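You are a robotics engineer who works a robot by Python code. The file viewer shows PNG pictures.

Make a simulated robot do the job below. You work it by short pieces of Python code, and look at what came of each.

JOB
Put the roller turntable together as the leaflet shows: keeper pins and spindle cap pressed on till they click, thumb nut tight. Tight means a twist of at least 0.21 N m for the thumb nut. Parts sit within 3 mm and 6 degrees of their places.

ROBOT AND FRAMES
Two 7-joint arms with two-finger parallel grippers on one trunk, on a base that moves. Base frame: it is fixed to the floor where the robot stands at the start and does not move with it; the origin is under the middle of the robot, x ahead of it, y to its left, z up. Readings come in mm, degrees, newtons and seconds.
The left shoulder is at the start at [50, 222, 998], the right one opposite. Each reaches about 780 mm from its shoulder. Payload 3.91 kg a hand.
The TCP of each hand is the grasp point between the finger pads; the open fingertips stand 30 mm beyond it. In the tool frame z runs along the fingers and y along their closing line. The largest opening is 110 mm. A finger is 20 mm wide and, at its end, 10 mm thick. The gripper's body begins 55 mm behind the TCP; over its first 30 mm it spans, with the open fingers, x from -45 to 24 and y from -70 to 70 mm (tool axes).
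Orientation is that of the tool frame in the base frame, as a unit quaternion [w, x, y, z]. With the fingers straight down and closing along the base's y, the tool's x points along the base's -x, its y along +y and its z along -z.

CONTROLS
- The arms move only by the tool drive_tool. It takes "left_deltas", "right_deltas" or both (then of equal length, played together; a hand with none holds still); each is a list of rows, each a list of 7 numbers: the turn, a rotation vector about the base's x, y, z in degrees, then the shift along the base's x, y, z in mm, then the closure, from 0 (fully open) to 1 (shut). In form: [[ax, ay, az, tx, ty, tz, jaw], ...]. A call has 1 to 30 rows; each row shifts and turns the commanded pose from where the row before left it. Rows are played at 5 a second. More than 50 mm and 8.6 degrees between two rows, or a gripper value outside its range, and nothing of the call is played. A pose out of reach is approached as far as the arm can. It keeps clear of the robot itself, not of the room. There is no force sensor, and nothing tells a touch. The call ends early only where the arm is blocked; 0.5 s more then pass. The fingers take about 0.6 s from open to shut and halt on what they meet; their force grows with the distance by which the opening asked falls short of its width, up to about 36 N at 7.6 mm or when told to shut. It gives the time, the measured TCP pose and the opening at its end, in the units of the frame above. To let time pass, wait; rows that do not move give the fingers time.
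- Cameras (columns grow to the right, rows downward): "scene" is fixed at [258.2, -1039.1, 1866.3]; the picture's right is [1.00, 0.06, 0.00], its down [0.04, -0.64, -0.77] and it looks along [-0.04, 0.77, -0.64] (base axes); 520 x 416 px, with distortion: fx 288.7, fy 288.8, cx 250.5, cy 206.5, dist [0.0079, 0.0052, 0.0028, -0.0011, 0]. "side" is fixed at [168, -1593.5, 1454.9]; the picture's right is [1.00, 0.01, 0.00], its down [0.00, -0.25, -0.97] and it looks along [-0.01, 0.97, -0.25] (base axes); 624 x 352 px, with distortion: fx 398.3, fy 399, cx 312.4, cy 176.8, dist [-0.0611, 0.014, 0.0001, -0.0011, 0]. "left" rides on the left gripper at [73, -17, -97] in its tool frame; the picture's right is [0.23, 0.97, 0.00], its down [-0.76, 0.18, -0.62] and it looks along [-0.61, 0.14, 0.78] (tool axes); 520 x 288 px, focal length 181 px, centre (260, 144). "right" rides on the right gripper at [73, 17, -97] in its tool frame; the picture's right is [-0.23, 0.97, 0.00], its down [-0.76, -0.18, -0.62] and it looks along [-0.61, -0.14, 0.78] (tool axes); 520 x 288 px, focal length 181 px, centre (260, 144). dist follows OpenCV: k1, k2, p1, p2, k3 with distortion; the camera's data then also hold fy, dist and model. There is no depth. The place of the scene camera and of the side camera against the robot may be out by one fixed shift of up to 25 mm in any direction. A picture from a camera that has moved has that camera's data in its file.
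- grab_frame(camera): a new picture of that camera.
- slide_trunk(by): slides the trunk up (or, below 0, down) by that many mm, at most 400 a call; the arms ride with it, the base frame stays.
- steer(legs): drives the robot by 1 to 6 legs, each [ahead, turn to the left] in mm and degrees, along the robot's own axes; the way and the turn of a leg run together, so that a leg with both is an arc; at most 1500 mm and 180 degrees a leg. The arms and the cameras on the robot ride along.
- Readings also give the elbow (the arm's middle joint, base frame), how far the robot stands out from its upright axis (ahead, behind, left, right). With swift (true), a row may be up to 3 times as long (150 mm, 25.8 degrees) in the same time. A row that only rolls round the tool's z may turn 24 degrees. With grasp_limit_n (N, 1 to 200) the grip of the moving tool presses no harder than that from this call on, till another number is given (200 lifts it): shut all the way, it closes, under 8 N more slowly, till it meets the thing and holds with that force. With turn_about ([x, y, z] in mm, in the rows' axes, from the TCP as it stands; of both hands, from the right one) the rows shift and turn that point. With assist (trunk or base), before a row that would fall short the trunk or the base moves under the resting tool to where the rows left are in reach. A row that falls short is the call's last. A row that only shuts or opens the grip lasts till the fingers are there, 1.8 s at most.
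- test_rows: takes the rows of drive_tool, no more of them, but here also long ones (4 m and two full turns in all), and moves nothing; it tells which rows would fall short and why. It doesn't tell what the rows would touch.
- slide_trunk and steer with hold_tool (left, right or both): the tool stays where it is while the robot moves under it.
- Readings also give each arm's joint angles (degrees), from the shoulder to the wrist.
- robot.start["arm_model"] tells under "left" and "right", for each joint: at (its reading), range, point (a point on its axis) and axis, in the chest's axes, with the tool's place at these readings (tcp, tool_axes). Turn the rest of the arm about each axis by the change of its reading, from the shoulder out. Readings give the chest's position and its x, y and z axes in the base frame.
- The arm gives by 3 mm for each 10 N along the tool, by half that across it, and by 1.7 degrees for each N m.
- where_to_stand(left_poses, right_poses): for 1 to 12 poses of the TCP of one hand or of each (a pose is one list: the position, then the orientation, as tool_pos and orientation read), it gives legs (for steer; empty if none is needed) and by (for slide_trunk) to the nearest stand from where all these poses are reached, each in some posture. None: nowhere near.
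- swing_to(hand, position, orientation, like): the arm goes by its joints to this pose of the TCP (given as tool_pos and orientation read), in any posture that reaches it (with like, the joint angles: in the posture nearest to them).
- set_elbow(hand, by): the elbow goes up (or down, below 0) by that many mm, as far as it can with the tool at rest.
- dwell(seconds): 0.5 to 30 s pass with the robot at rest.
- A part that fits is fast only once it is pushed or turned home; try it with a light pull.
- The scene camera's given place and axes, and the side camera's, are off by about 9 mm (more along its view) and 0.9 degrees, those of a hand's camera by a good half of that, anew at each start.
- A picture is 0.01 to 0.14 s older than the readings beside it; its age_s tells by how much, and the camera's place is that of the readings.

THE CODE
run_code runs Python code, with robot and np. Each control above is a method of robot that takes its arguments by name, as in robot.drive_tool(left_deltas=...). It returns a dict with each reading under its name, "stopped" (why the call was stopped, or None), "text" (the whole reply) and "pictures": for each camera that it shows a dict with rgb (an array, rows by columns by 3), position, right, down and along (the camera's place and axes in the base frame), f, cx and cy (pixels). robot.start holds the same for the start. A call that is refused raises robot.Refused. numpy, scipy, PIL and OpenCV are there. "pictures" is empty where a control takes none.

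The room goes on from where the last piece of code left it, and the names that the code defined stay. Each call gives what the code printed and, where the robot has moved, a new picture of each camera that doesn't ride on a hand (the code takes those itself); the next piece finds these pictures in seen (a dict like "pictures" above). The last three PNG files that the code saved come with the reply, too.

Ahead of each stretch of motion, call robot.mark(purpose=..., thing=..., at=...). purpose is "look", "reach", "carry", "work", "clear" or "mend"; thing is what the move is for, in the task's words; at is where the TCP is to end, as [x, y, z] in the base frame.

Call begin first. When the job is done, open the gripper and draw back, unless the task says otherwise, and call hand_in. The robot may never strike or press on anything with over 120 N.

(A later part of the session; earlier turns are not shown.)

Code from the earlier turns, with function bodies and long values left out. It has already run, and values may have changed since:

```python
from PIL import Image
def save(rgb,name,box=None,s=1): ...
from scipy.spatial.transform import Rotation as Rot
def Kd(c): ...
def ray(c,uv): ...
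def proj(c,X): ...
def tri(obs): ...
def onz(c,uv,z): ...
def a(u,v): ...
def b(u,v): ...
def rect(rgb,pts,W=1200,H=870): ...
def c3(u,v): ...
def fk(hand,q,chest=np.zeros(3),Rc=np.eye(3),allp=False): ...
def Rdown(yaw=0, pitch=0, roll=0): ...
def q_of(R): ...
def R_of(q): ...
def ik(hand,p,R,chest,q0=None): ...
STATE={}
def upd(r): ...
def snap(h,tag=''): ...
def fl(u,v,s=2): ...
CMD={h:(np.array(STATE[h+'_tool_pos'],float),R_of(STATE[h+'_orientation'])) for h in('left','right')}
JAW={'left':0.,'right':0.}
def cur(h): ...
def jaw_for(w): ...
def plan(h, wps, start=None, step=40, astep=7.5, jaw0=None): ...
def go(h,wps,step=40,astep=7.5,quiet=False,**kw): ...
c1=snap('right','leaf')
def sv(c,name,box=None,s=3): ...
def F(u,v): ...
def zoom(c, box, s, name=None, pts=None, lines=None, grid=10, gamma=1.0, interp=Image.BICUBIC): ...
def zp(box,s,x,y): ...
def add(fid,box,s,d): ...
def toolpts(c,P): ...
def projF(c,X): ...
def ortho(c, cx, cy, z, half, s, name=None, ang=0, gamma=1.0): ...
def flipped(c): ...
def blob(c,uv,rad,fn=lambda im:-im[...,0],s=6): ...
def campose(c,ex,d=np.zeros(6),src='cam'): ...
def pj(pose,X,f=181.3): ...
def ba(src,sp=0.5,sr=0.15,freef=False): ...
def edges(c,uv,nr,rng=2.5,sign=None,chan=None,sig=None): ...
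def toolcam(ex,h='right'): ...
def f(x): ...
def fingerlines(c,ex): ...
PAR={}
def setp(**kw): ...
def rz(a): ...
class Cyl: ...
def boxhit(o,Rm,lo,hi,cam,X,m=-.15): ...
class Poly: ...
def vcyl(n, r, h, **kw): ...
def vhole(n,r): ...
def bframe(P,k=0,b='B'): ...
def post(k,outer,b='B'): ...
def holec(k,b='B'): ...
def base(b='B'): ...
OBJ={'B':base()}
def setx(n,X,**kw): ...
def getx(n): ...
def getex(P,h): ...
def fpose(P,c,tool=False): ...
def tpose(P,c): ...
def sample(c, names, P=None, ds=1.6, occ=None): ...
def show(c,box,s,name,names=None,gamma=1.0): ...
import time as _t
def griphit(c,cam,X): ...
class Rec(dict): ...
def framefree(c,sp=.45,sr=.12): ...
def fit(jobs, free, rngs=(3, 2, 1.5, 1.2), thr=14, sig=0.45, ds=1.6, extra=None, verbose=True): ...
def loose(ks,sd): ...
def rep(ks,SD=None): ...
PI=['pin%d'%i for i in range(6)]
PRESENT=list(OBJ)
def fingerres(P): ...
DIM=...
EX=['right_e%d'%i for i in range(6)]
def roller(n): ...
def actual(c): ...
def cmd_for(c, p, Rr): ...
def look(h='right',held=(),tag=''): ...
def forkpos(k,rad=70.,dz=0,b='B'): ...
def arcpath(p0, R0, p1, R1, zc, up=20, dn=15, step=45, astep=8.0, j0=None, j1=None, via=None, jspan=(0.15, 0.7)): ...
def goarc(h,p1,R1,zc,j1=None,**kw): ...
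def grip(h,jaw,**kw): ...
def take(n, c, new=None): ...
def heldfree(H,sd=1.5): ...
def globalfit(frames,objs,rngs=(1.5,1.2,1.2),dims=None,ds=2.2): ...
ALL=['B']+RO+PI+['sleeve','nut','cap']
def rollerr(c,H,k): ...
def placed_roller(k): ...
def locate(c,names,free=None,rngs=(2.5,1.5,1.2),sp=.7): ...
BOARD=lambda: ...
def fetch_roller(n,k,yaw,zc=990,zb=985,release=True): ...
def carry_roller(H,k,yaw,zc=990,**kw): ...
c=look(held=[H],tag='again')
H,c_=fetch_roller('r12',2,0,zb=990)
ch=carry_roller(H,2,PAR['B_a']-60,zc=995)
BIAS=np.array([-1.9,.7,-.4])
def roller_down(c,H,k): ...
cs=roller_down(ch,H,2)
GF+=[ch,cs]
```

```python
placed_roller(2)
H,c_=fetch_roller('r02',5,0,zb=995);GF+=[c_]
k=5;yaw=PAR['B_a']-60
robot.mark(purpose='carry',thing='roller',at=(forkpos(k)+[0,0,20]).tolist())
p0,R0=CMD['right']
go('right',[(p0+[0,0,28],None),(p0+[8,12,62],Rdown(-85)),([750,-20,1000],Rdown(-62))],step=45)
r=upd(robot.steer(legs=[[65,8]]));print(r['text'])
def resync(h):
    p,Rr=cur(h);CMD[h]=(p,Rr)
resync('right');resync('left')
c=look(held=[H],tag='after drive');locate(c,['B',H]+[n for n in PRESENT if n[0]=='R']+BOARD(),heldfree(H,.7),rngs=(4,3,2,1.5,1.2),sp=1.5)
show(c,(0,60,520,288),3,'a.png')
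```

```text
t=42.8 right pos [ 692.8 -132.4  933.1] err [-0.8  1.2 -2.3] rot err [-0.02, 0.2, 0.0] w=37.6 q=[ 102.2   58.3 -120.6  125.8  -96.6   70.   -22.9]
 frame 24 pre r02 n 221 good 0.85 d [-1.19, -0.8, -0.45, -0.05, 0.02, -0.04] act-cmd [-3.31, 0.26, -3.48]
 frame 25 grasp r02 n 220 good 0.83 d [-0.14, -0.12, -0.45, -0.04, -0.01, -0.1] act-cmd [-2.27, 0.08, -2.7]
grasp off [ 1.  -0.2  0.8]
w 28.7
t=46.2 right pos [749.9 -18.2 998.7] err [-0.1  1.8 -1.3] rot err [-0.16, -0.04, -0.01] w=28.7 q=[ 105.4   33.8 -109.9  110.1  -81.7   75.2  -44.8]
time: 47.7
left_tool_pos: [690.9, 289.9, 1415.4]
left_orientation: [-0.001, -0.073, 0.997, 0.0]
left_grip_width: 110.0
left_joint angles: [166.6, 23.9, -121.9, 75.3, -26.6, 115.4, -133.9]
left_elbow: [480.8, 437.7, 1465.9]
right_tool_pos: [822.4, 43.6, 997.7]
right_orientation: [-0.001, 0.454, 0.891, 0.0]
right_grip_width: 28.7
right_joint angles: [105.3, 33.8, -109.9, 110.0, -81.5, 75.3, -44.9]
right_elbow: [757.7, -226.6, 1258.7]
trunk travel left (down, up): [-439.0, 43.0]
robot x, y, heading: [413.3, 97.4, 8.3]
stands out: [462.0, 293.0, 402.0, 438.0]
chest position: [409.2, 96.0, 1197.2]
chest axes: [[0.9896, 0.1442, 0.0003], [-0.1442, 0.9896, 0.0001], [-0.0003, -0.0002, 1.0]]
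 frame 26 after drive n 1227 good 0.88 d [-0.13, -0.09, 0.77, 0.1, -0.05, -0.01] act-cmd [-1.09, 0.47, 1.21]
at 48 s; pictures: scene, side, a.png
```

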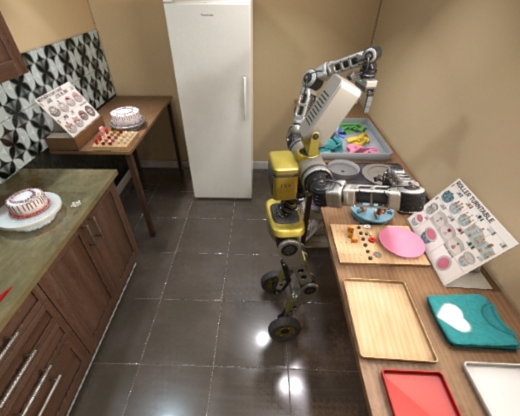

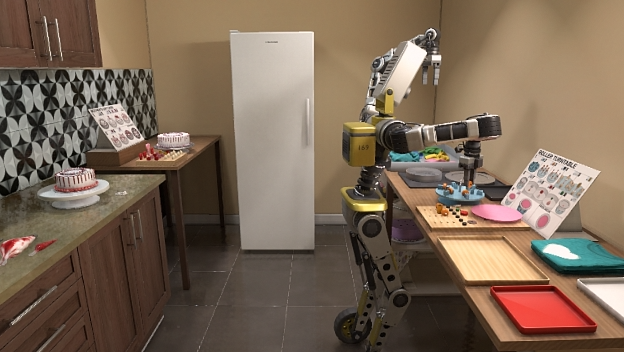

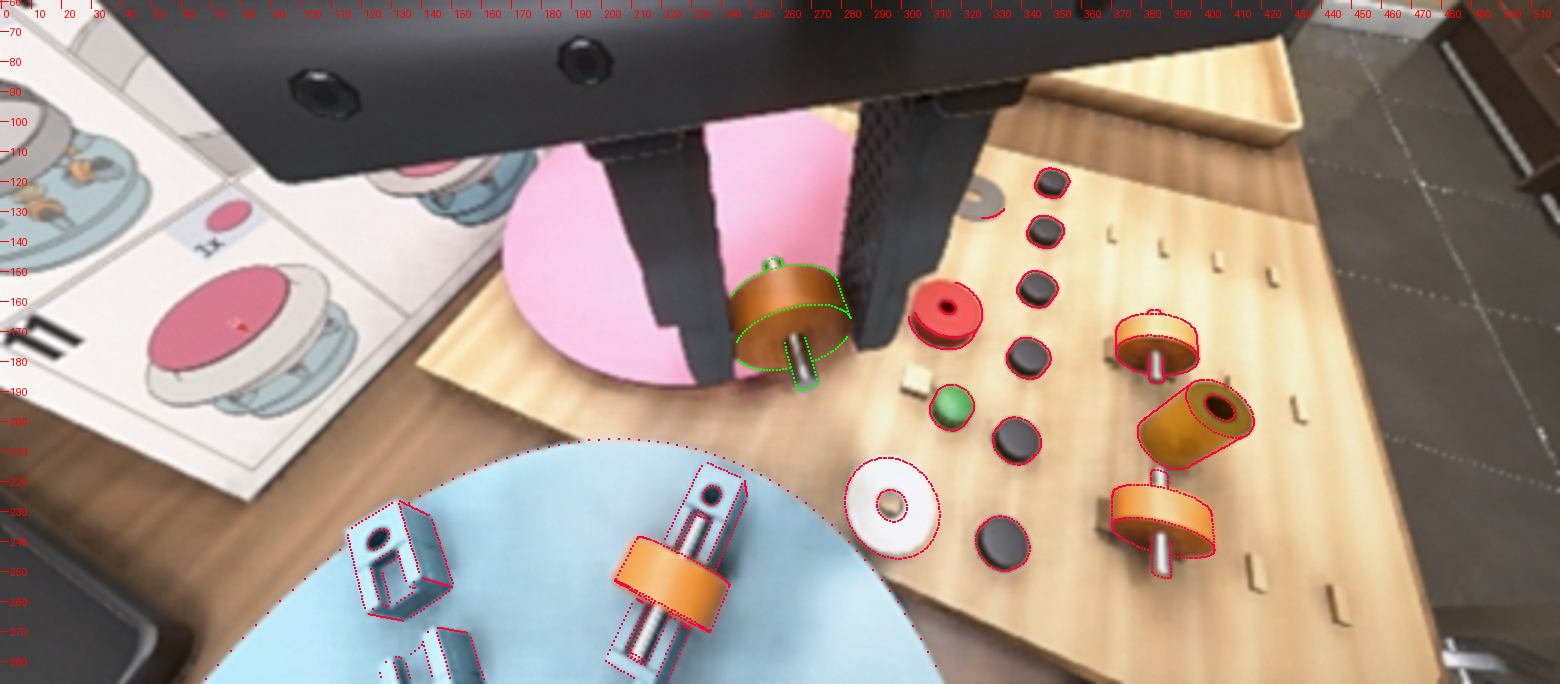

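```python
cs=c;GF.append(c)
def carry_roller(H,k,yaw,zc=990,up=25,**kw):
    tgt=forkpos(k,dz=18)-Rdown(yaw).apply(getx(H))
    robot.mark(purpose='carry',thing='roller',at=(tgt-[0,0,21]).tolist())
    p,Rr=cmd_for(cs,tgt,Rdown(yaw))
    goarc('right',p,Rr,zc,up=up,**kw)
    c=look(held=[H],tag='hover');q=locate(c,['B',H]+[n for n in PRESENT if n[0]=='R'],heldfree(H,.7))
    d,an=rollerr(c,H,k);print(getx(H),[np.round(v,2).tolist() for v in (d,an)])
    show(c,(100,80,420,288),4,'a.png')
    assert q>.62 and np.abs(d[:2]).max()<3,'check'
    return c
ch=carry_roller(H,5,PAR['B_a']-60,zc=998,up=0)
BIAS=(actual(ch)[0]-ch['cmd'][0]+actual(cs)[0]-cs['cmd'][0])/2+[0,.3,.3]
cs=roller_down(ch,H,5);GF+=[ch,cs]
```

```text
t=49.0 right pos [894.3 137.  959.9] err [ 0.7  1.8 -0.5] rot err [0.03, -0.09, 0.2] w=28.7 q=[  95.4   13.1 -107.    78.7  -81.6   75.6  -77.7]
 frame 27 hover n 715 good 0.78 d [-0.33, 0.55, 0.1, 0.05, 0.0, -0.03] act-cmd [-0.72, 2.58, 0.24]
[-0.2 -0.2 24.9] [[-0.49, 1.95, 16.94], [0.49, 0.02]]
 frame 28 low n 733 good 0.79 d [0.3, -0.35, 0.04, -0.02, 0.01, -0.04] act-cmd [-0.85, 1.61, 0.87]
low [-0.2 -0.1 24.9] [[0.26, -0.47, 4.68], [-0.25, 0.24]]
 frame 29 seated n 750 good 0.76 d [0.13, 0.4, 0.43, -0.02, 0.04, 0.03] act-cmd [-0.95, 1.29, 1.44]
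seated [-0.2 -0.2 25. ] [[0.08, -0.5, -2.44], [0.26, -0.17]]
at 51 s; pictures: scene, side, a.png, b.png
```

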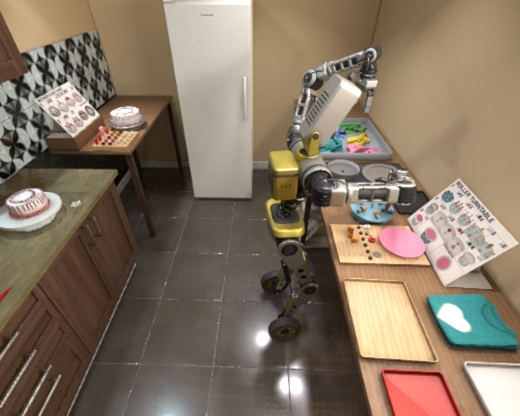

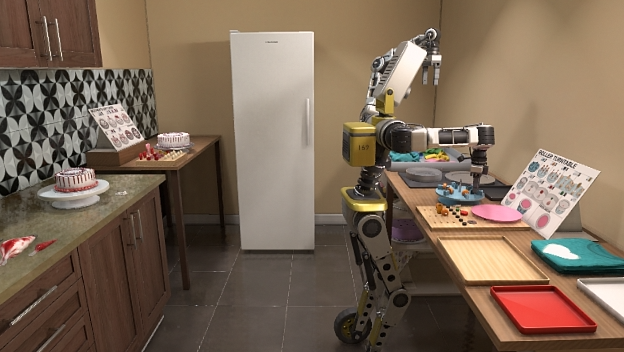

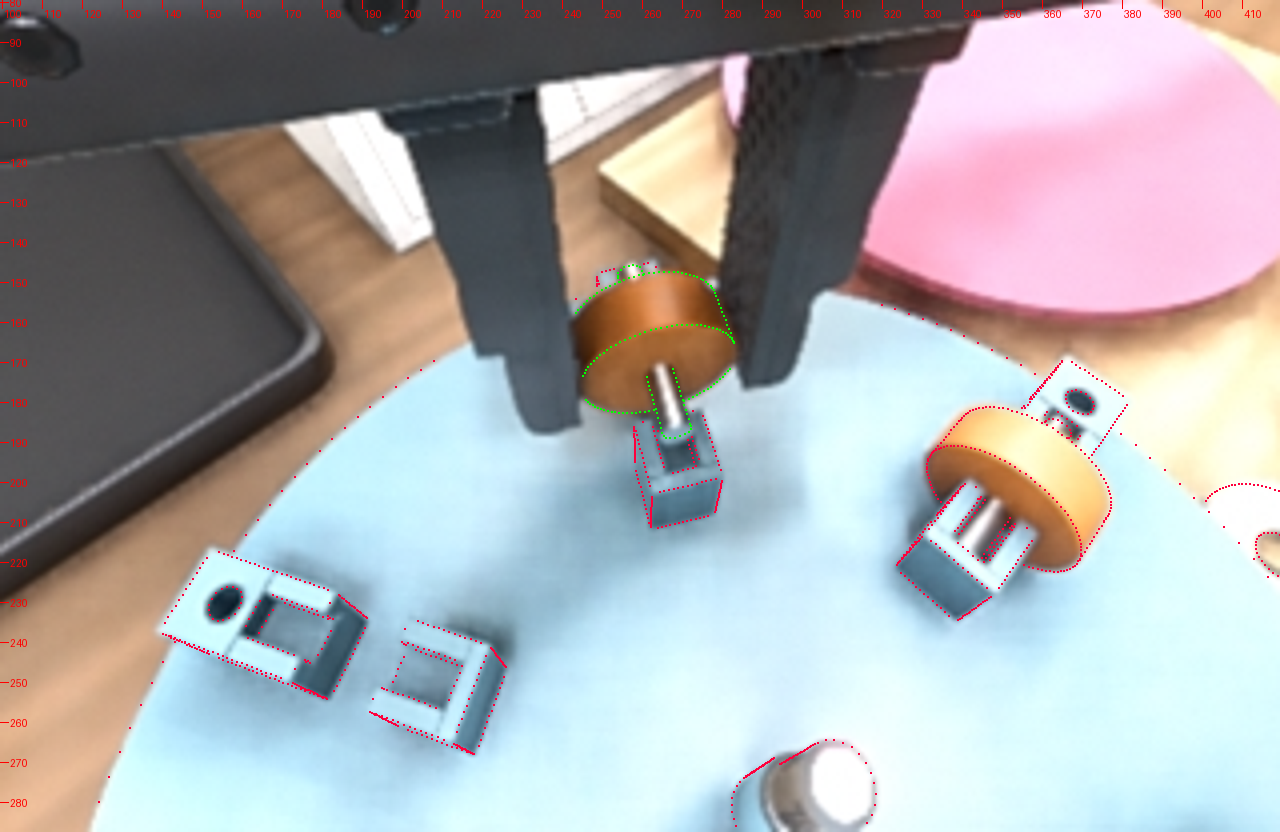

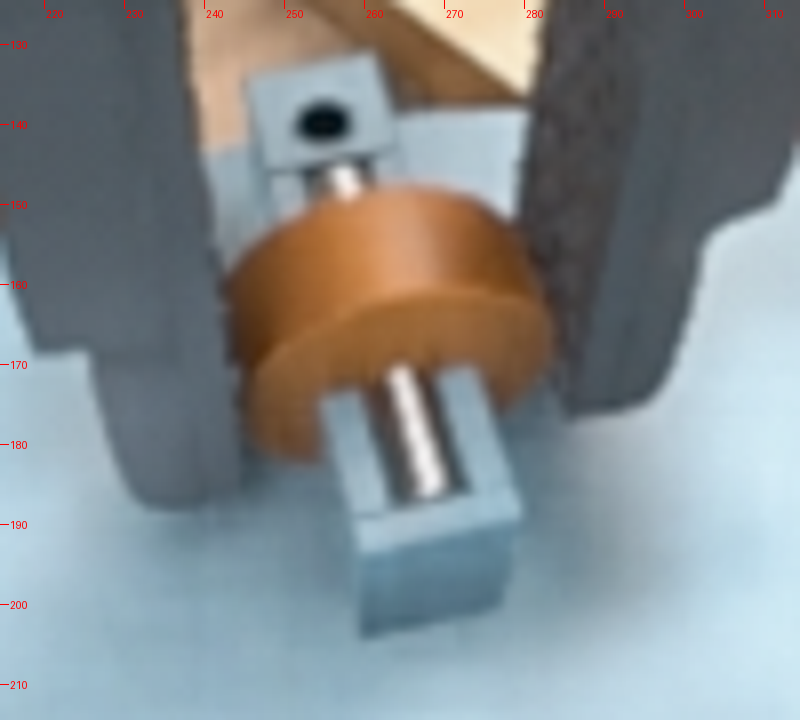

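```python
placed_roller(5);cg=cs;BIAS=np.array([-.9,1.4,1.1])
p_,R_=CMD['right'];rows,_,_=plan('right',arcpath(p_,R_,getx('r01')+[0,0,52],Rdown(-90),990,up=25,dn=10,j0=.6),astep=8.5);print(robot.test_rows(right_deltas=rows)['text'])
H,c_=fetch_roller('r01',0,0,zb=990);GF+=[c_]
ch=carry_roller(H,0,PAR['B_a']-180,zc=1012)
cs=roller_down(ch,H,0);GF+=[ch,cs]
```

```text
every row is in reach
t=54.2 right pos [692.1 -61.4 933.6] err [-0.  -1.5  1.9] rot err [-0.05, 0.22, 0.04] w=38.0 q=[ 102.3   57.4 -124.3  143.3 -105.2   70.7    5.1]
 frame 30 pre r01 n 449 good 0.77 d [-0.12, 0.32, -1.17, 0.02, 0.17, 0.06] act-cmd [-1.14, -1.18, 1.13]
 frame 31 grasp r01 n 471 good 0.71 d [0.23, 0.38, -0.25, 0.0, 0.17, -0.05] act-cmd [-0.27, 0.53, 2.07]
grasp off [0.9 1.7 0.9]
w 28.6
t=58.9 right pos [895.6 203.4 961.5] err [ 0.4 -1.7  1.1] rot err [0.11, -0.23, -0.05] w=28.6 q=[  95.5   -0.4 -109.5   64.3  -76.2   74.9   40.7]
 frame 32 hover n 665 good 0.87 d [-0.39, 0.56, 0.35, -0.06, 0.12, 0.04] act-cmd [-1.13, -1.11, 0.68]
[-1.7 -0.2 25.1] [[-1.4, -1.73, 17.08], [0.08, 0.28]]
 frame 33 low n 578 good 0.83 d [0.8, 0.71, 0.71, -0.1, 0.05, 0.09] act-cmd [-0.66, 0.36, 1.11]
low [-1.8 -0.2 25.1] [[0.4, -0.0, 4.69], [0.07, 0.38]]
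 frame 34 seated n 566 good 0.81 d [0.33, 0.74, 0.93, -0.09, 0.1, 0.08] act-cmd [-0.65, 0.44, 0.7]
seated [-1.8 -0.2 25.1] [[-0.13, -0.37, -3.28], [0.09, 0.97]]
at 61 s; pictures: scene, side, a.png, b.png
```

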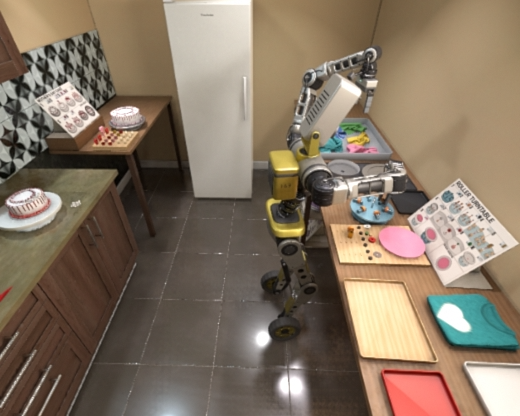

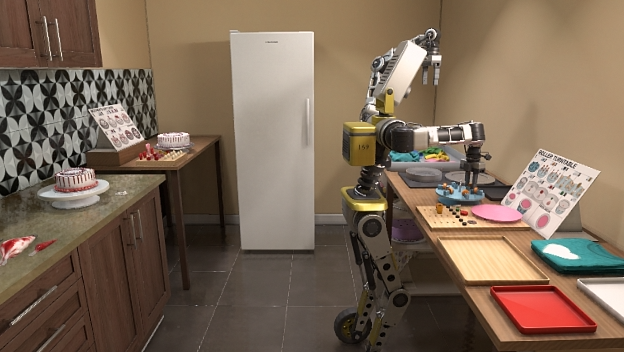

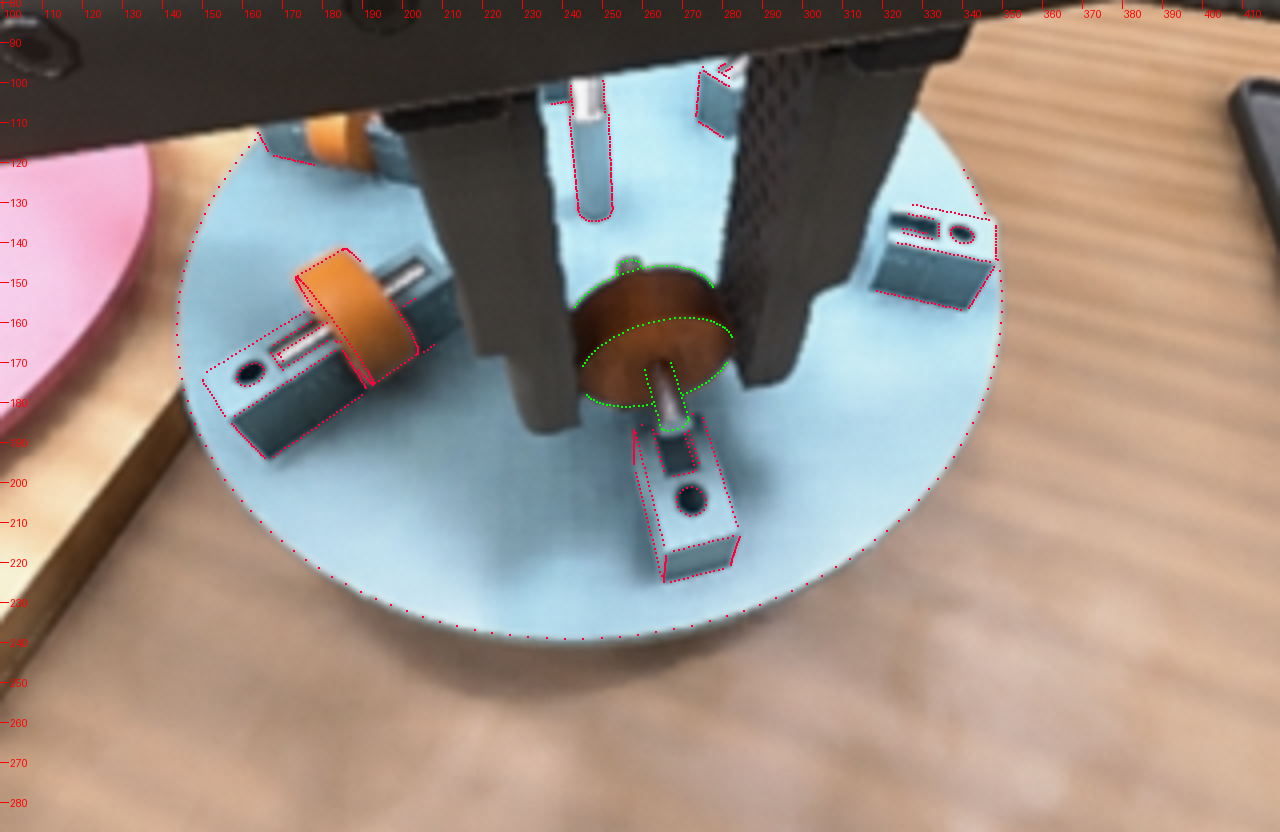

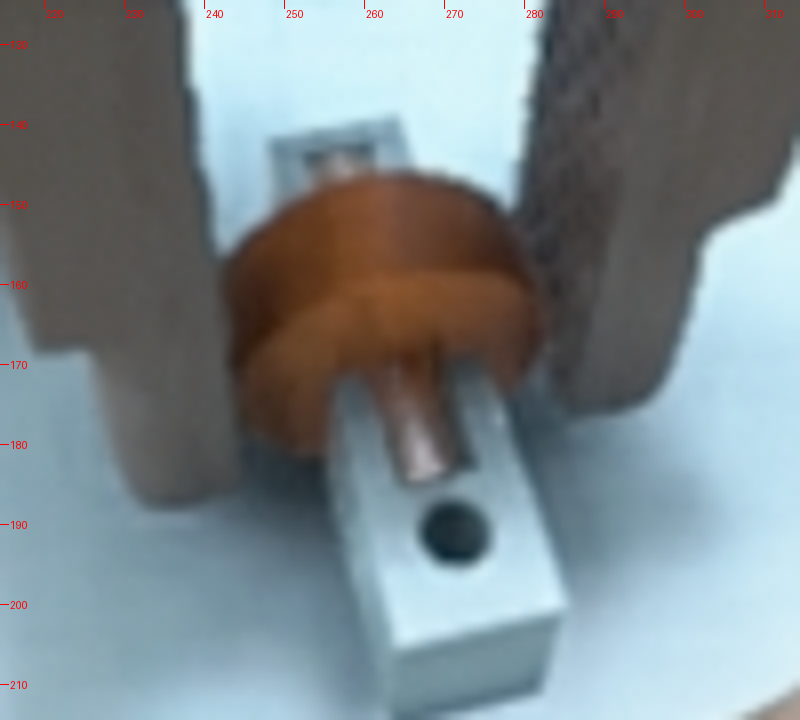

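```python
placed_roller(0);cg=cs;BIAS=np.array([-.7,.7,1.0])
H,c_=fetch_roller('r00',1,0,zb=1008);GF+=[c_]
ch=carry_roller(H,1,PAR['B_a']-120,zc=1012)
cs=roller_down(ch,H,1);GF+=[ch,cs]
```

```text
t=63.8 right pos [691.2  16.5 933.9] err [-0.4 -0.   0.7] rot err [0.14, -0.02, 0.03] w=38.0 q=[ 100.7   36.6 -118.6  137.4 -100.7   68.7   19.2]
 frame 35 pre r00 n 429 good 0.94 d [-0.24, 0.23, -0.22, 0.03, 0.08, -0.01] act-cmd [-1.51, 0.17, 0.77]
 frame 36 grasp r00 n 411 good 0.89 d [-0.15, 0.27, -0.88, -0.06, 0.06, 0.02] act-cmd [-0.94, -0.02, 0.66]
grasp off [ 0.6 -0.2 -0.1]
w 28.7
t=67.9 right pos [832.5 241.4 962.6] err [-0.5  1.2  2.6] rot err [-0.02, -0.02, 0.02] w=28.7 q=[  95.3   -4.3 -106.2   71.9  -79.6   76.1   -7.1]
 frame 37 hover n 697 good 0.79 d [0.3, -0.15, 0.51, -0.08, -0.06, 0.06] act-cmd [-1.16, 1.97, 3.09]
[ 0.2 -0.  24.4] [[1.49, 0.49, 19.91], [0.24, -0.39]]
 frame 38 low n 604 good 0.8 d [-1.12, 0.7, 0.5, -0.05, -0.0, 0.01] act-cmd [-0.97, 2.09, 2.07]
low [ 0.1 -0.  24.4] [[0.71, 0.06, 4.47], [0.06, -0.42]]
 frame 39 seated n 589 good 0.78 d [-0.7, 0.78, 0.35, -0.05, -0.01, -0.03] act-cmd [-0.45, 1.53, 2.56]
seated [ 0.1 -0.2 24.5] [[0.0, -0.29, -2.07], [-0.11, -0.11]]
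at 70 s; pictures: scene, side, a.png, b.png
```

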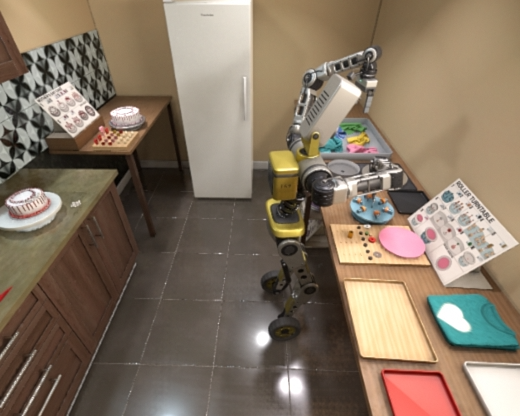

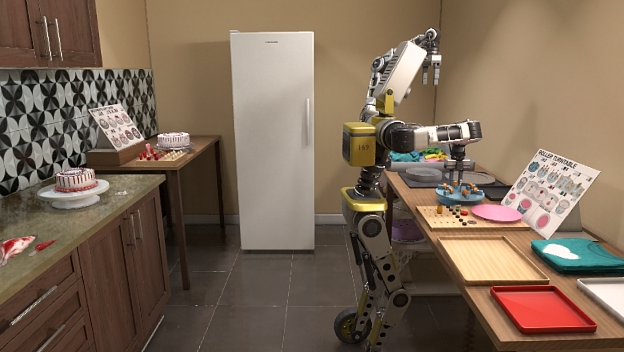

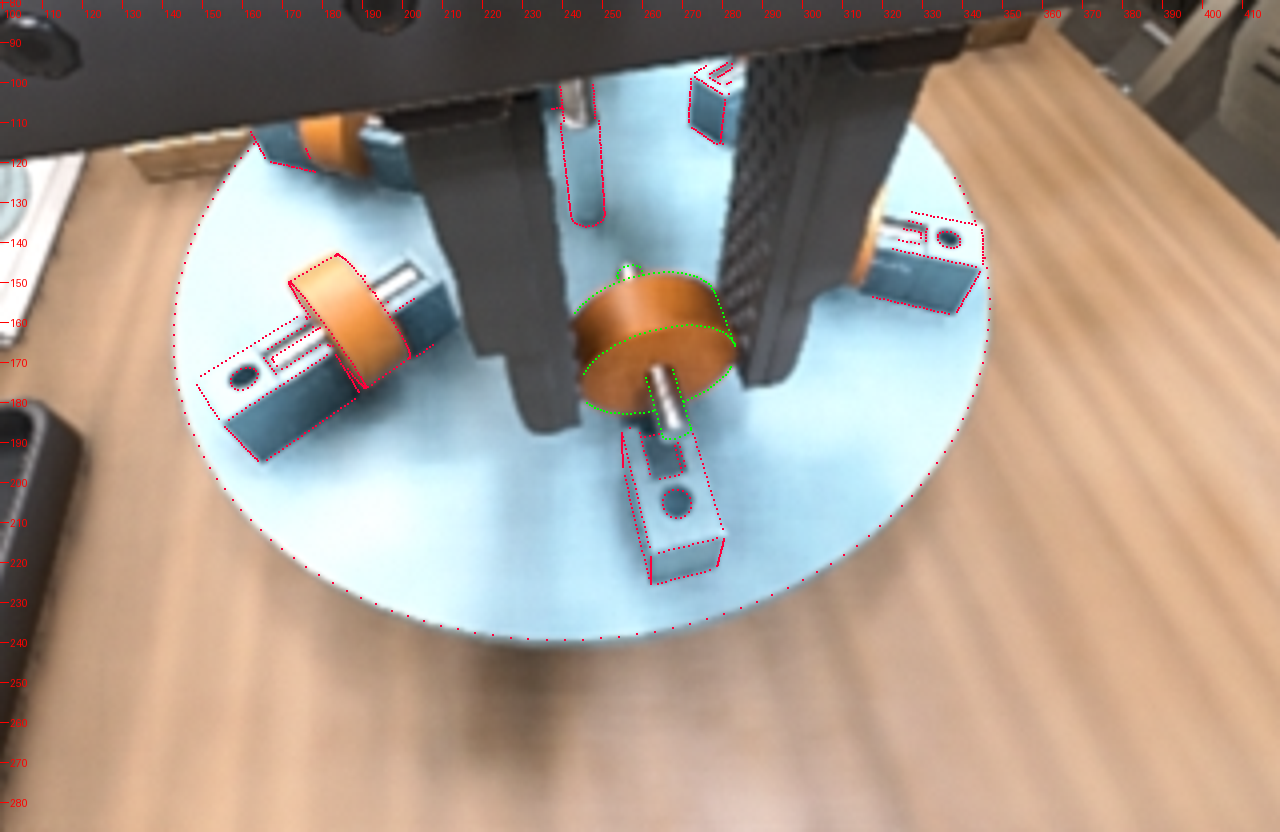

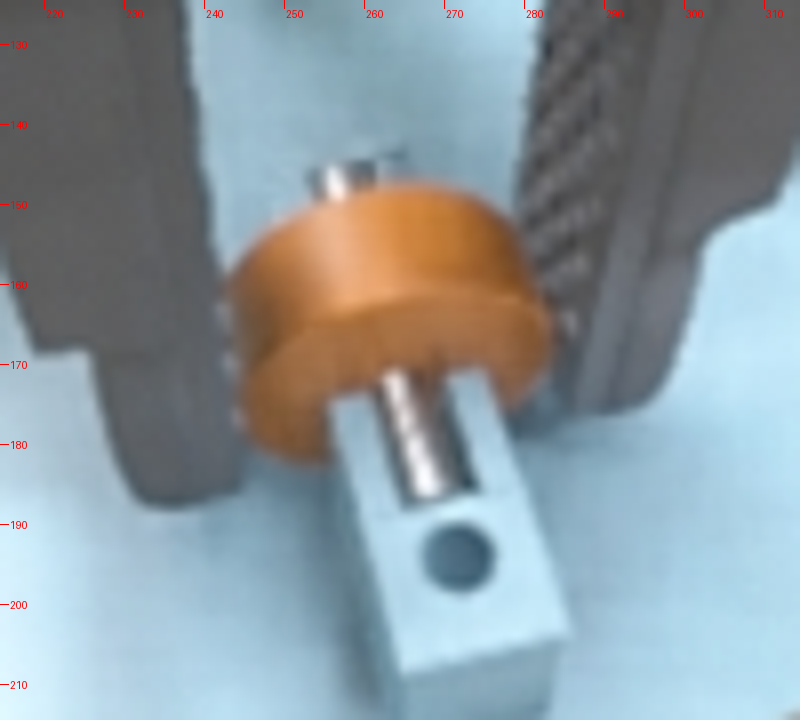

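```python
t0=_t.time()
GF2=[c for c in GF if c['id'] not in(1,)]
SD=globalfit(GF2,ALL+['R%d'%k for k in range(6)],rngs=(1.3,1.2),ds=2.6,dims=DIM+[f'R{k}_{s}' for k in(0,2,3,4,5) for s in('rad','dz')]);print(_t.time()-t0)
rep(DIM,SD);rep(EX+['fw','fo'],SD);rep(['B_x','B_y','B_z','B_a'],SD);rep([f'R{k}_{s}' for k in(0,2,3,4,5) for s in('rad','dz')],SD)
for n in PI+['sleeve','nut','cap']: print(n,np.round(getx(n),2).tolist())
for c in GF2: print(c['id'],c['tag'],np.round([PAR['f%d_%d'%(c['id'],j)] for j in range(6)],2).tolist(),np.round(actual(c)[0]-c['cmd'][0],2).tolist() if 'cmd' in c else '')
zoom(c1,(225,160,300,235),14,'a.png',interp=Image.LANCZOS)
```

```text
n 12239 med 0.2
11.134792804718018
pin_r=8.19±0.03 pin_h=7.70±0.11 rol_r=14.45±0.03 rol_w=11.50±0.06 po_0=76.96±0.08 po_1=101.46±0.09 po_s=88.54±0.13 pi_0=48.49±0.06 pi_1=63.00±0.08 pi_s=51.34±0.14 p_w=13.74±0.04 s_w=7.01±0.06 p_h=19.84±0.07 s_d=5.89±0.16 h_R=93.66±0.09 h_r=2.79±0.04 d_r=110.10±0.09 sp_r=4.84±0.04 th_r=3.91±0.05 th_h=40.14±0.32 sl_r=10.83±0.05 sl_h=34.48±0.29 sl_i=5.03±0.08 nut_r=15.48±0.04 nut_h=11.29±0.11 nut_i=3.82±0.09 cap_r=7.76±0.06 cap_h=10.53±0.25 ww_r=16.92±1.00 ww_i=5.37±1.00 sw_r=17.36±1.00
right_e0=-4.23±0.16 right_e1=1.40±0.13 right_e2=7.11±0.29 right_e3=0.10±0.03 right_e4=-0.45±0.04 right_e5=0.24±0.05 fw=9.64±0.13 fo=1.09±0.14
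B_x=832.34±0.13 B_y=170.48±0.15 B_z=919.08±0.30 B_a=29.72±0.04
R0_rad=70.07±0.12 R0_dz=-2.55±0.28 R2_rad=70.00±1.00 R2_dz=-3.00±1.00 R3_rad=70.00±1.00 R3_dz=-3.00±1.00 R4_rad=69.65±0.12 R4_dz=-3.33±0.23 R5_rad=70.11±0.14 R5_dz=-3.26±0.32
pin0 [738.33, 41.8, 875.35]
pin1 [738.5, 1.76, 875.26]
pin2 [738.64, -38.16, 875.27]
pin3 [738.82, -78.28, 875.14]
pin4 [738.96, -118.06, 875.25]
pin5 [739.23, -158.06, 875.19]
sleeve [680.33, -23.23, 901.58]
nut [777.73, -45.64, 878.73]
cap [765.29, -1.43, 877.93]
4 base [0.35, 0.13, -0.78, 0.03, 0.1, -0.04] 
8 way [-0.09, 0.04, 0.09, 0.06, 0.07, -0.05] 
9 pre [0.17, -0.65, 0.07, -0.04, 0.02, 0.02] [-1.78, -0.62, -0.93]
10 grasp r10 [0.42, -0.39, 0.11, -0.03, -0.02, 0.02] [-2.05, 0.15, -1.78]
11 hover [0.31, -0.43, 0.47, -0.05, 0.01, 0.03] [-2.01, -0.29, -1.18]
12 seated [-0.92, -0.37, -0.12, 0.01, 0.01, -0.07] [-1.52, 0.62, -0.42]
14 grasp r11 [-0.17, -0.26, -0.14, -0.05, 0.01, -0.02] [-1.32, 0.39, -2.2]
15 hover [0.33, 0.01, -0.27, -0.0, 0.02, -0.02] [-1.71, 0.35, -1.51]
17 seated [-0.53, 0.15, -0.3, 0.03, -0.02, -0.08] [-2.03, 0.55, -0.23]
20 grasp r12 [0.07, 0.48, -0.02, 0.03, -0.01, 0.04] [-2.72, -0.02, -0.89]
21 hover [-0.02, 0.28, -0.16, 0.07, -0.01, -0.04] [-1.61, -0.59, -2.18]
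23 seated [-0.55, 0.63, -0.78, 0.01, 0.01, 0.01] [-1.94, 0.46, -0.65]
25 grasp r02 [-0.11, 0.13, 0.1, -0.01, -0.0, -0.04] [-2.24, 0.33, -2.15]
26 after drive [0.13, -0.11, 0.76, 0.02, 0.01, -0.04] [-0.84, 0.45, 1.2]
27 hover [-0.15, 0.15, -0.12, 0.05, -0.04, -0.03] [-0.55, 2.18, 0.03]
29 seated [0.33, -0.01, 0.26, -0.02, 0.01, 0.06] [-0.75, 0.89, 1.27]
31 grasp r01 [0.17, 0.14, -0.2, 0.0, 0.04, -0.02] [-0.34, 0.29, 2.12]
32 hover [-0.28, 0.08, 0.19, -0.02, 0.05, 0.03] [-1.02, -1.59, 0.52]
34 seated [0.43, 0.24, 0.78, -0.04, 0.03, 0.07] [-0.54, -0.06, 0.55]
36 grasp r00 [-0.09, 0.15, -0.61, -0.0, 0.04, -0.01] [-0.89, -0.14, 0.93]
37 hover [0.59, -0.64, 0.32, -0.05, -0.06, 0.07] [-0.87, 1.48, 2.91]
39 seated [-0.42, 0.27, 0.23, 0.01, -0.0, -0.02] [-0.17, 1.02, 2.44]
at 70 s; pictures: a.png
```

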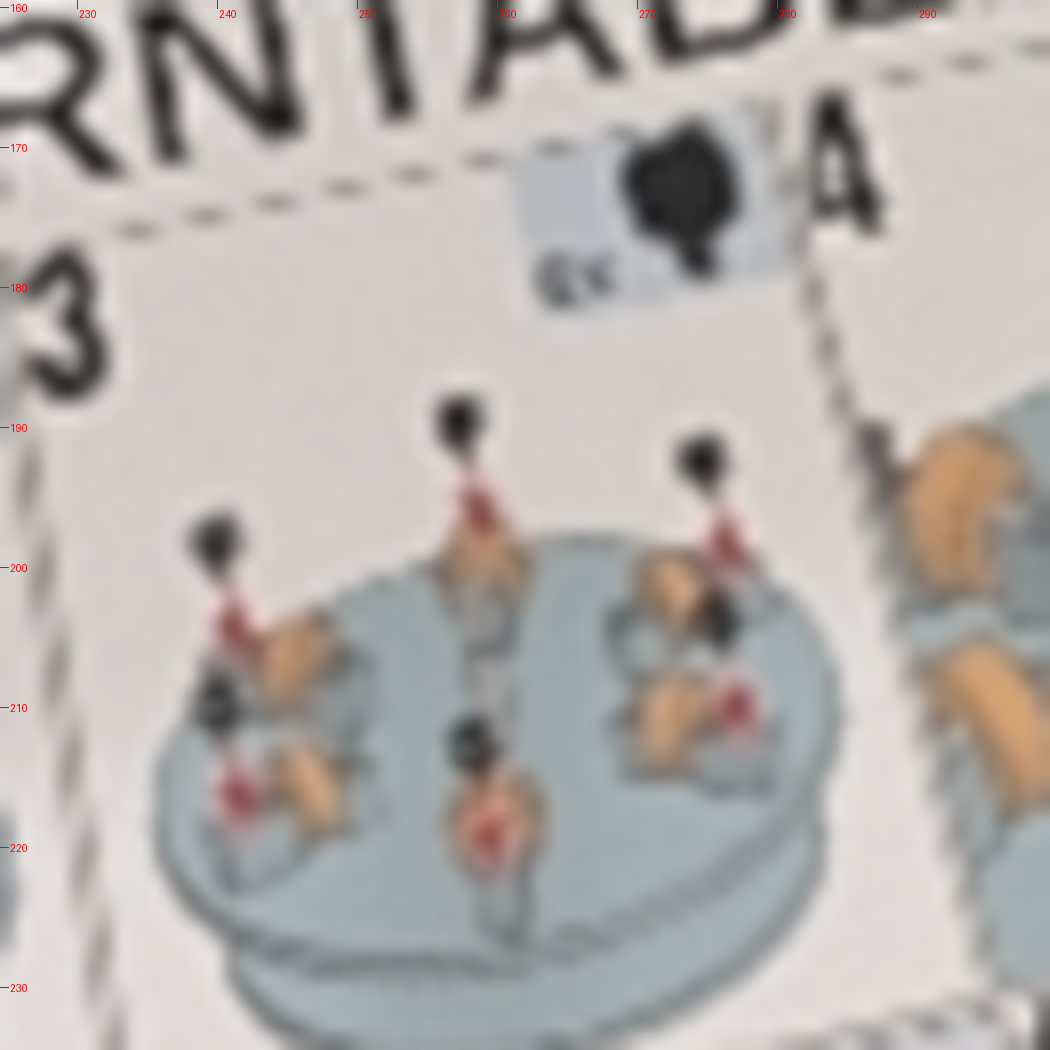

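```python
placed_roller(1)
setp(sh_r=2.4,sh_l=10)
RZ=np.diag([1.,-1,-1])
def heldpin(n):
    fr=lambda P:(np.array([P[n+'_x'],P[n+'_y'],P[n+'_z']]),Rot.from_euler('y',P.get(n+'_t',0),degrees=True).as_matrix()@RZ)
    s_=Cyl(lambda P:(*fr(P),P['sh_r'],-P['pin_h']-P['sh_l'],-P['pin_h']),sil=True,ends=(0,));s_.wt=0.
    return [Cyl(lambda P:(*fr(P),P['pin_r'],-P['pin_h'],0)),s_]
def holepos(k,dz=0): return forkpos(k,PAR['h_R'],dz)
def pinerr(c,H,k):
    # underside of head against the hole, in (radial,tangential,up)
    pa,Ra=actual(c);X=pa+Ra.apply(getx(H)+[0,0,PAR['pin_h']]);o,Rm=bframe(PAR,k);return Rm.T@(X-holepos(k))
def onbase(): return ['B']+[n for n in PRESENT if n[0] in 'RK']
BIAS=np.array([-.7,.5,1.3]);RB=actual(cs)[1]*cs['cmd'][1].inv()
RB=Rot.from_rotvec(np.mean([(actual(c)[1]*c['cmd'][1].inv()).as_rotvec() for c in GF2 if c['id']>26],0));print(np.round(np.degrees(RB.as_rotvec()),2).tolist())
def cmd_mean(p,Rr): return np.array(p,float)-BIAS,RB.inv()*Rr
def fetch_pin(n,yaw,zb,jaw0):
    g=getx(n)+[0,0,24]
    robot.mark(purpose='clear',thing='roller' if jaw0>30 else 'keeper pin',at=(CMD['right'][0]+[0,0,25]).tolist())
    if JAW['right']>jaw_for(jaw0)+.01: grip('right',jaw_for(jaw0),quiet=True)
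    robot.mark(purpose='reach',thing='keeper pin',at=g.tolist())
    p,Rr=cmd_mean(g,Rdown(yaw))
    goarc('right',p+[0,0,16],Rr,zb,j1=jaw_for(24),up=25,dn=20)
    c=look(tag='pre '+n);q=locate(c,BOARD())
    if q<.55: show(c,(0,60,520,288),3,'a.png');raise Exception('poor match')
    b_=actual(c)[0]-c['cmd'][0];p=g-(.6*b_+.4*BIAS)
    go('right',[(p,Rr,None,6)],quiet=True)
    c=look(tag='grasp '+n);locate(c,BOARD());print('grasp off',actual(c)[0]-g,Rdown(yaw).inv().apply(actual(c)[0]-g))
    show(c,(150,100,370,230),5,'c.png')
    grip('right',1.0,grasp_limit_n=200,quiet=True);print('w',STATE['right_grip_width'])
    assert 12.5<STATE['right_grip_width']<17.5
    H=take(n,c);PAR[H+'_t']=0.;OBJ[H]=heldpin(H)
    return H,c
def carry_pin(H,k,yaw,zc):
    tgt=holepos(k,20)-Rdown(yaw).apply(getx(H)+[0,0,PAR['pin_h']])
    robot.mark(purpose='carry',thing='keeper pin',at=(tgt-[0,0,20]).tolist())
    p,Rr=cmd_mean(tgt,Rdown(yaw))
    p0,R0=CMD['right']
    go('right',[(p0+[0,0,13],None,None,7)]+arcpath(p0+[0,0,13],R0,p,Rr,zc,up=20,dn=10),astep=8.5)
    c=look(held=[H],tag='hover');q=locate(c,onbase()+[H],heldfree(H,.5))
    d=pinerr(c,H,k);print(np.round(getx(H),2).tolist(),round(PAR[H+'_t'],2),np.round(d,2).tolist())
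    show(c,(130,100,390,250),5,'a.png');zoom(c,(230,140,300,215),12,'b.png',gamma=.7)
    assert q>.6 and np.abs(d[:2]).max()<3,'check'
    return c
H,c_=fetch_pin('pin3',PAR['B_a']-120,1010,38)
ch=carry_pin(H,1,PAR['B_a']-120,1014)
```

```text
[0.07, -0.02, 0.11]
t=73.1 right pos [740.8 -79.6 914.2] err [ 1.3 -0.8  0.4] rot err [-0.01, 0.06, -0.1] w=23.9 q=[  98.8   60.4 -122.8  133.3 -104.6   69.    -7. ]
 frame 40 pre pin3 n 365 good 0.88 d [-0.53, -0.08, -0.99, -0.09, 0.03, 0.0] act-cmd [-0.69, -0.79, -0.2]
 frame 41 grasp pin3 n 365 good 0.86 d [-0.37, -0.57, -0.15, -0.08, 0.03, 0.03] act-cmd [-0.44, -0.03, 1.0]
grasp off [0.3 0.2 0.6] [ 0.2  0.3 -0.6]
w 15.3
t=77.8 right pos [834.6 264.7 973.1] err [1.1 0.9 3. ] rot err [-0.01, 0.06, -0.1] w=15.3 q=[  95.3   -9.  -105.4   65.2  -78.    77.7   -9.1]
 frame 42 hover n 519 good 0.85 d [-0.07, -0.14, -0.27, 0.02, -0.0, 0.02] act-cmd [-0.18, 1.08, 1.92]
[-0.28, -0.07, 24.49] 0.67 [0.51, -0.39, 20.73]
at 78 s; pictures: scene, side, c.png, a.png, b.png
```

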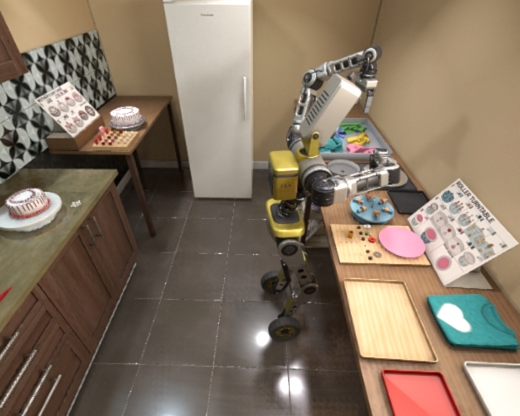

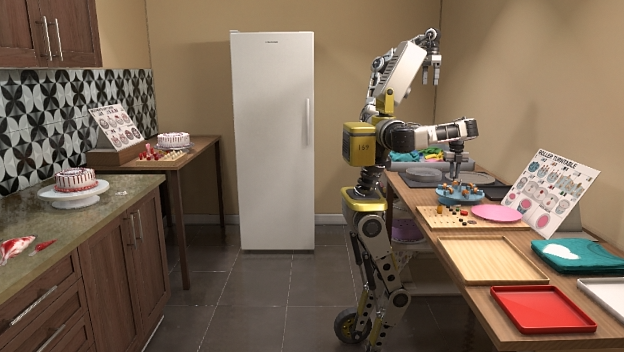

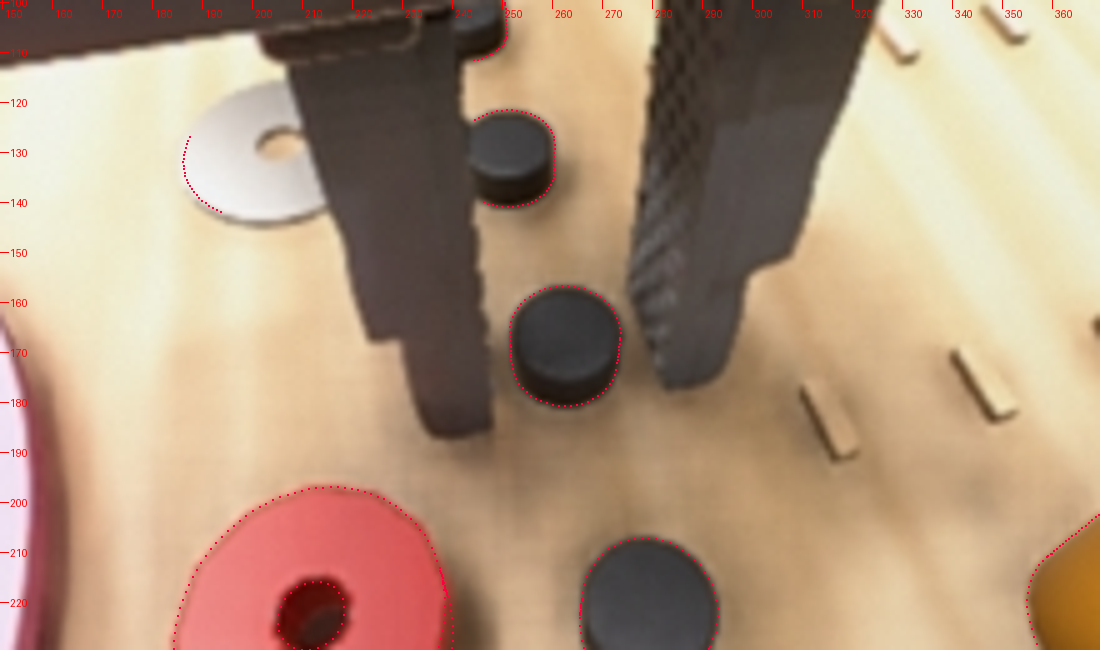

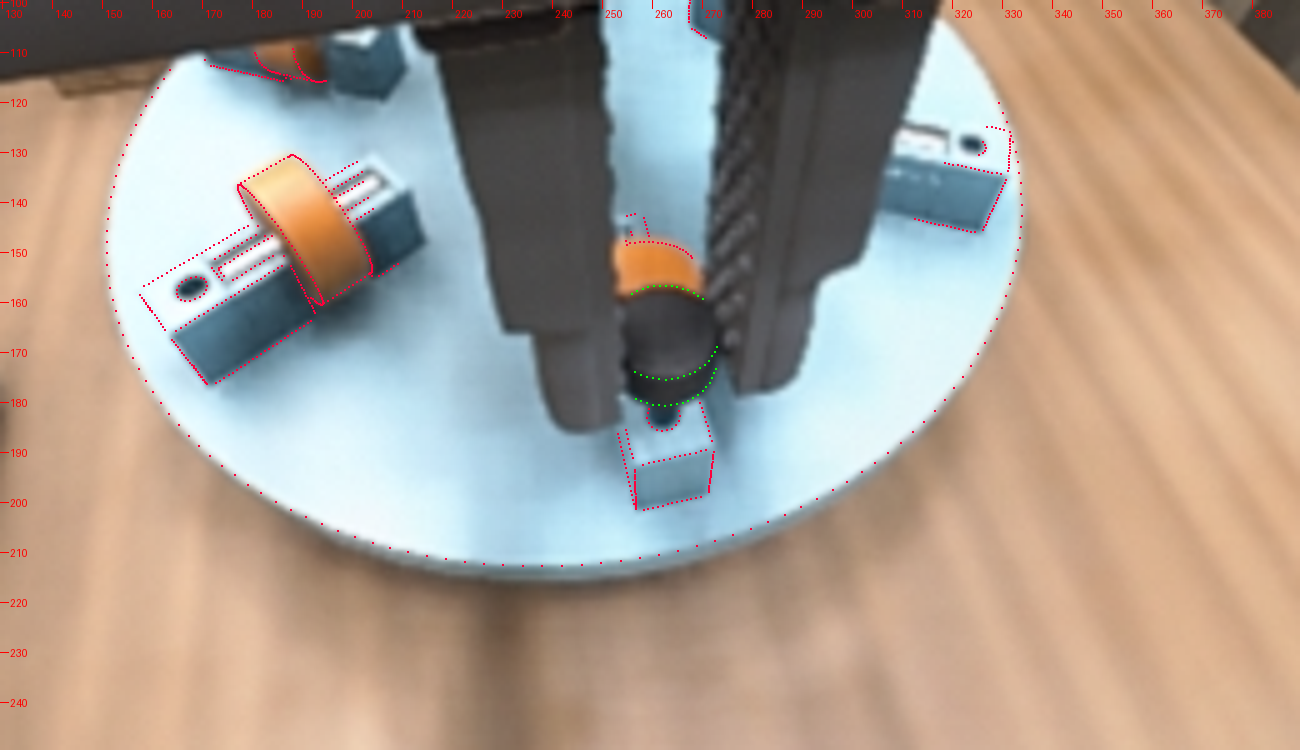

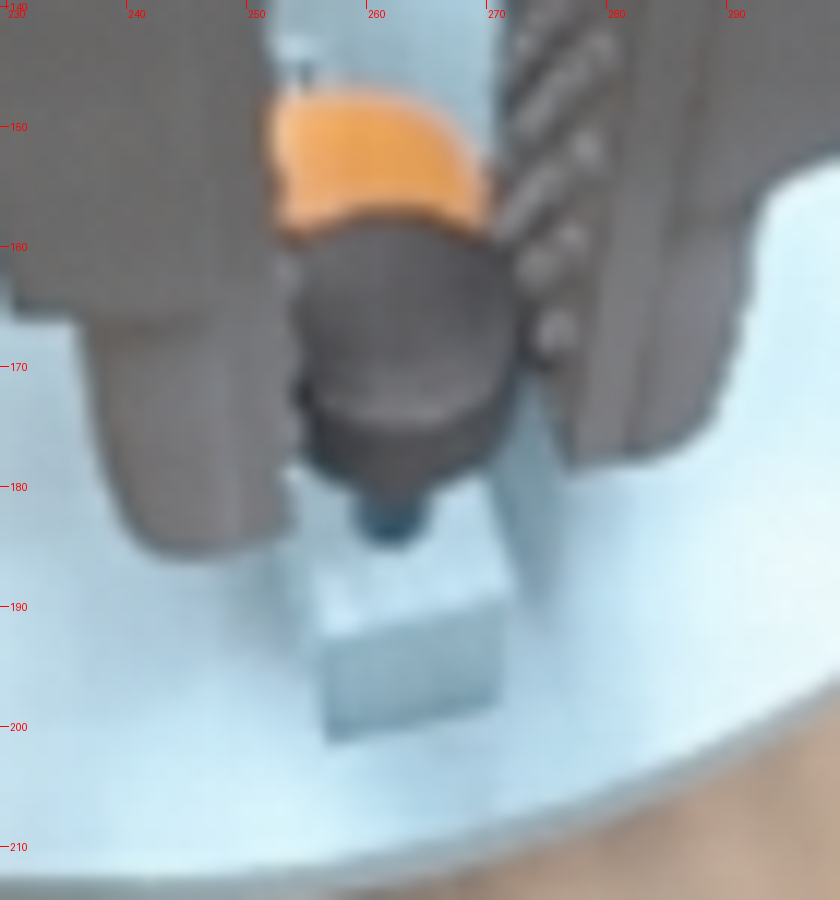

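```python
def pin_step(c,H,k,dz,gn=.8,tag='',step=5,sd=.25,lat=True):
    d=pinerr(c,H,k);o,Rm=bframe(PAR,k);pc,Rc=c['cmd']
    dp=Rm@np.array([-d[0]*gn*lat,-d[1]*gn*lat,dz-d[2]])
    W=[(pc+[dp[0],dp[1],-.7],Rc)] if lat and np.hypot(*dp[:2])>.15 else []
    go('right',W+[(pc+dp,Rc,None,step)],quiet=True)
    return pin_look(H,k,tag,sd)
def pin_look(H,k,tag,sd=.25):
    c=look(held=[H],tag=tag);locate(c,onbase()+[H],heldfree(H,sd))
    print(' ',tag,'held',np.round(getx(H),2).tolist(),round(PAR[H+'_t'],2),'err',np.round(pinerr(c,H,k),2).tolist(),'read-cmd',np.round(c['_tp'][0]-c['cmd'][0],1).tolist(),'w',c['w'])
    return c
def strip(cs_,name,box=(225,135,305,215),s=5,gamma=.8):
    ims=[zoom(c,box,s,gamma=gamma) for c in cs_];im=Image.new('RGB',(sum(i.width for i in ims),ims[0].height));x=0
    for i in ims: im.paste(i,(x,0));x+=i.width
    im.save(name)
c1_=pin_step(ch,H,1,13,.7,'low')
c2_=pin_step(c1_,H,1,6,.8,'in',step=3.5)
strip([ch,c1_,c2_],'a.png',s=6)
```

```text
frame 43 low n 489 good 0.83 d [0.15, -0.05, 0.4, -0.01, -0.02, 0.05] act-cmd [0.21, 0.43, 1.43]
  low held [-0.31, -0.02, 24.46] 0.46 err [-0.6, -0.59, 12.55] read-cmd [0.1, 0.5, 1.0] w 15.3
 frame 44 in n 455 good 0.8 d [0.24, 0.23, -0.09, -0.01, -0.06, 0.04] act-cmd [-0.19, 0.51, 3.53]
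  in held [-0.25, 0.02, 24.48] 0.49 err [-0.06, 0.12, 8.07] read-cmd [-0.4, 0.3, 3.6] w 15.3
at 80 s; pictures: scene, side, a.png
```

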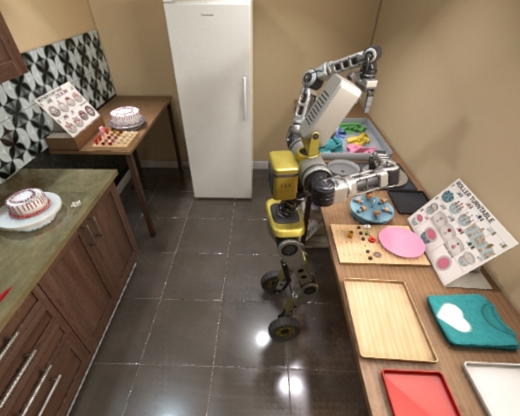

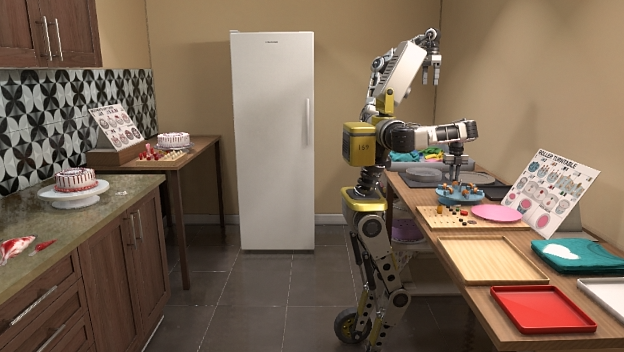

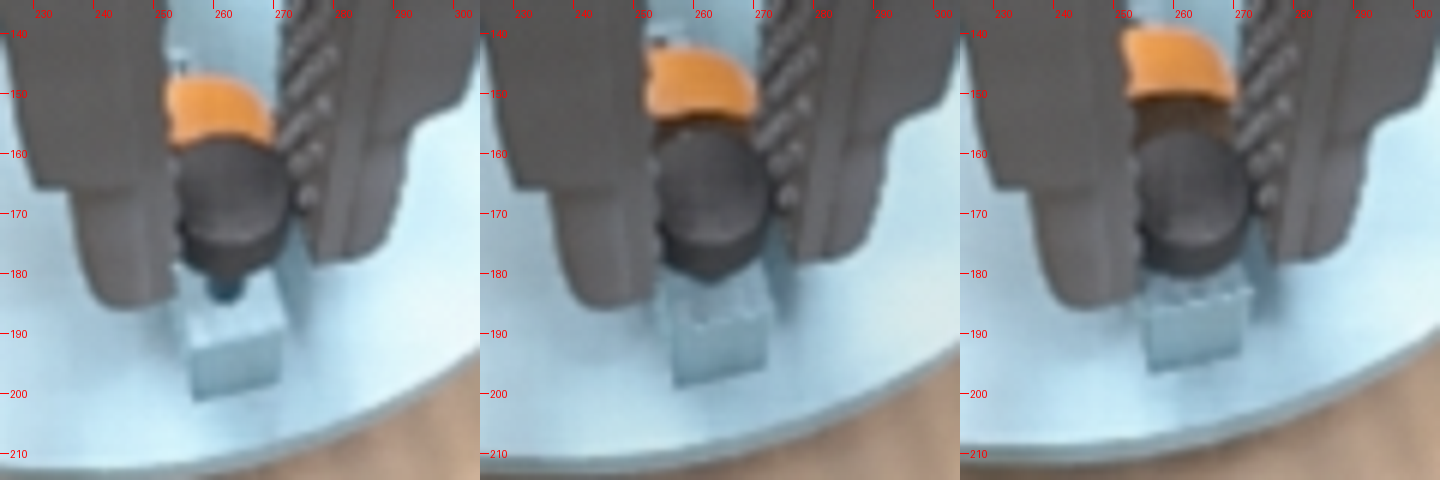

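```python
robot.mark(purpose='work',thing='keeper pin',at=(actual(c2_)[0]-[0,0,8]).tolist())
def push(dz,step=2,h='right'):
    p,Rr=CMD[h];return go(h,[(p+[0,0,-dz],Rr,None,step)],quiet=True)
push(3.5);c3p=pin_look(H,1,'press',.5)
strip([c2_,c3p],'a.png',s=8)
```

```text
frame 45 press n 449 good 0.81 d [0.31, 0.77, -0.51, 0.03, -0.02, 0.03] act-cmd [-0.02, 0.52, 4.5]
  press held [-0.19, 0.08, 24.48] 0.51 err [-0.03, -0.05, 5.55] read-cmd [-0.3, -0.3, 5.0] w 15.3
at 80 s; pictures: scene, side, a.png
```

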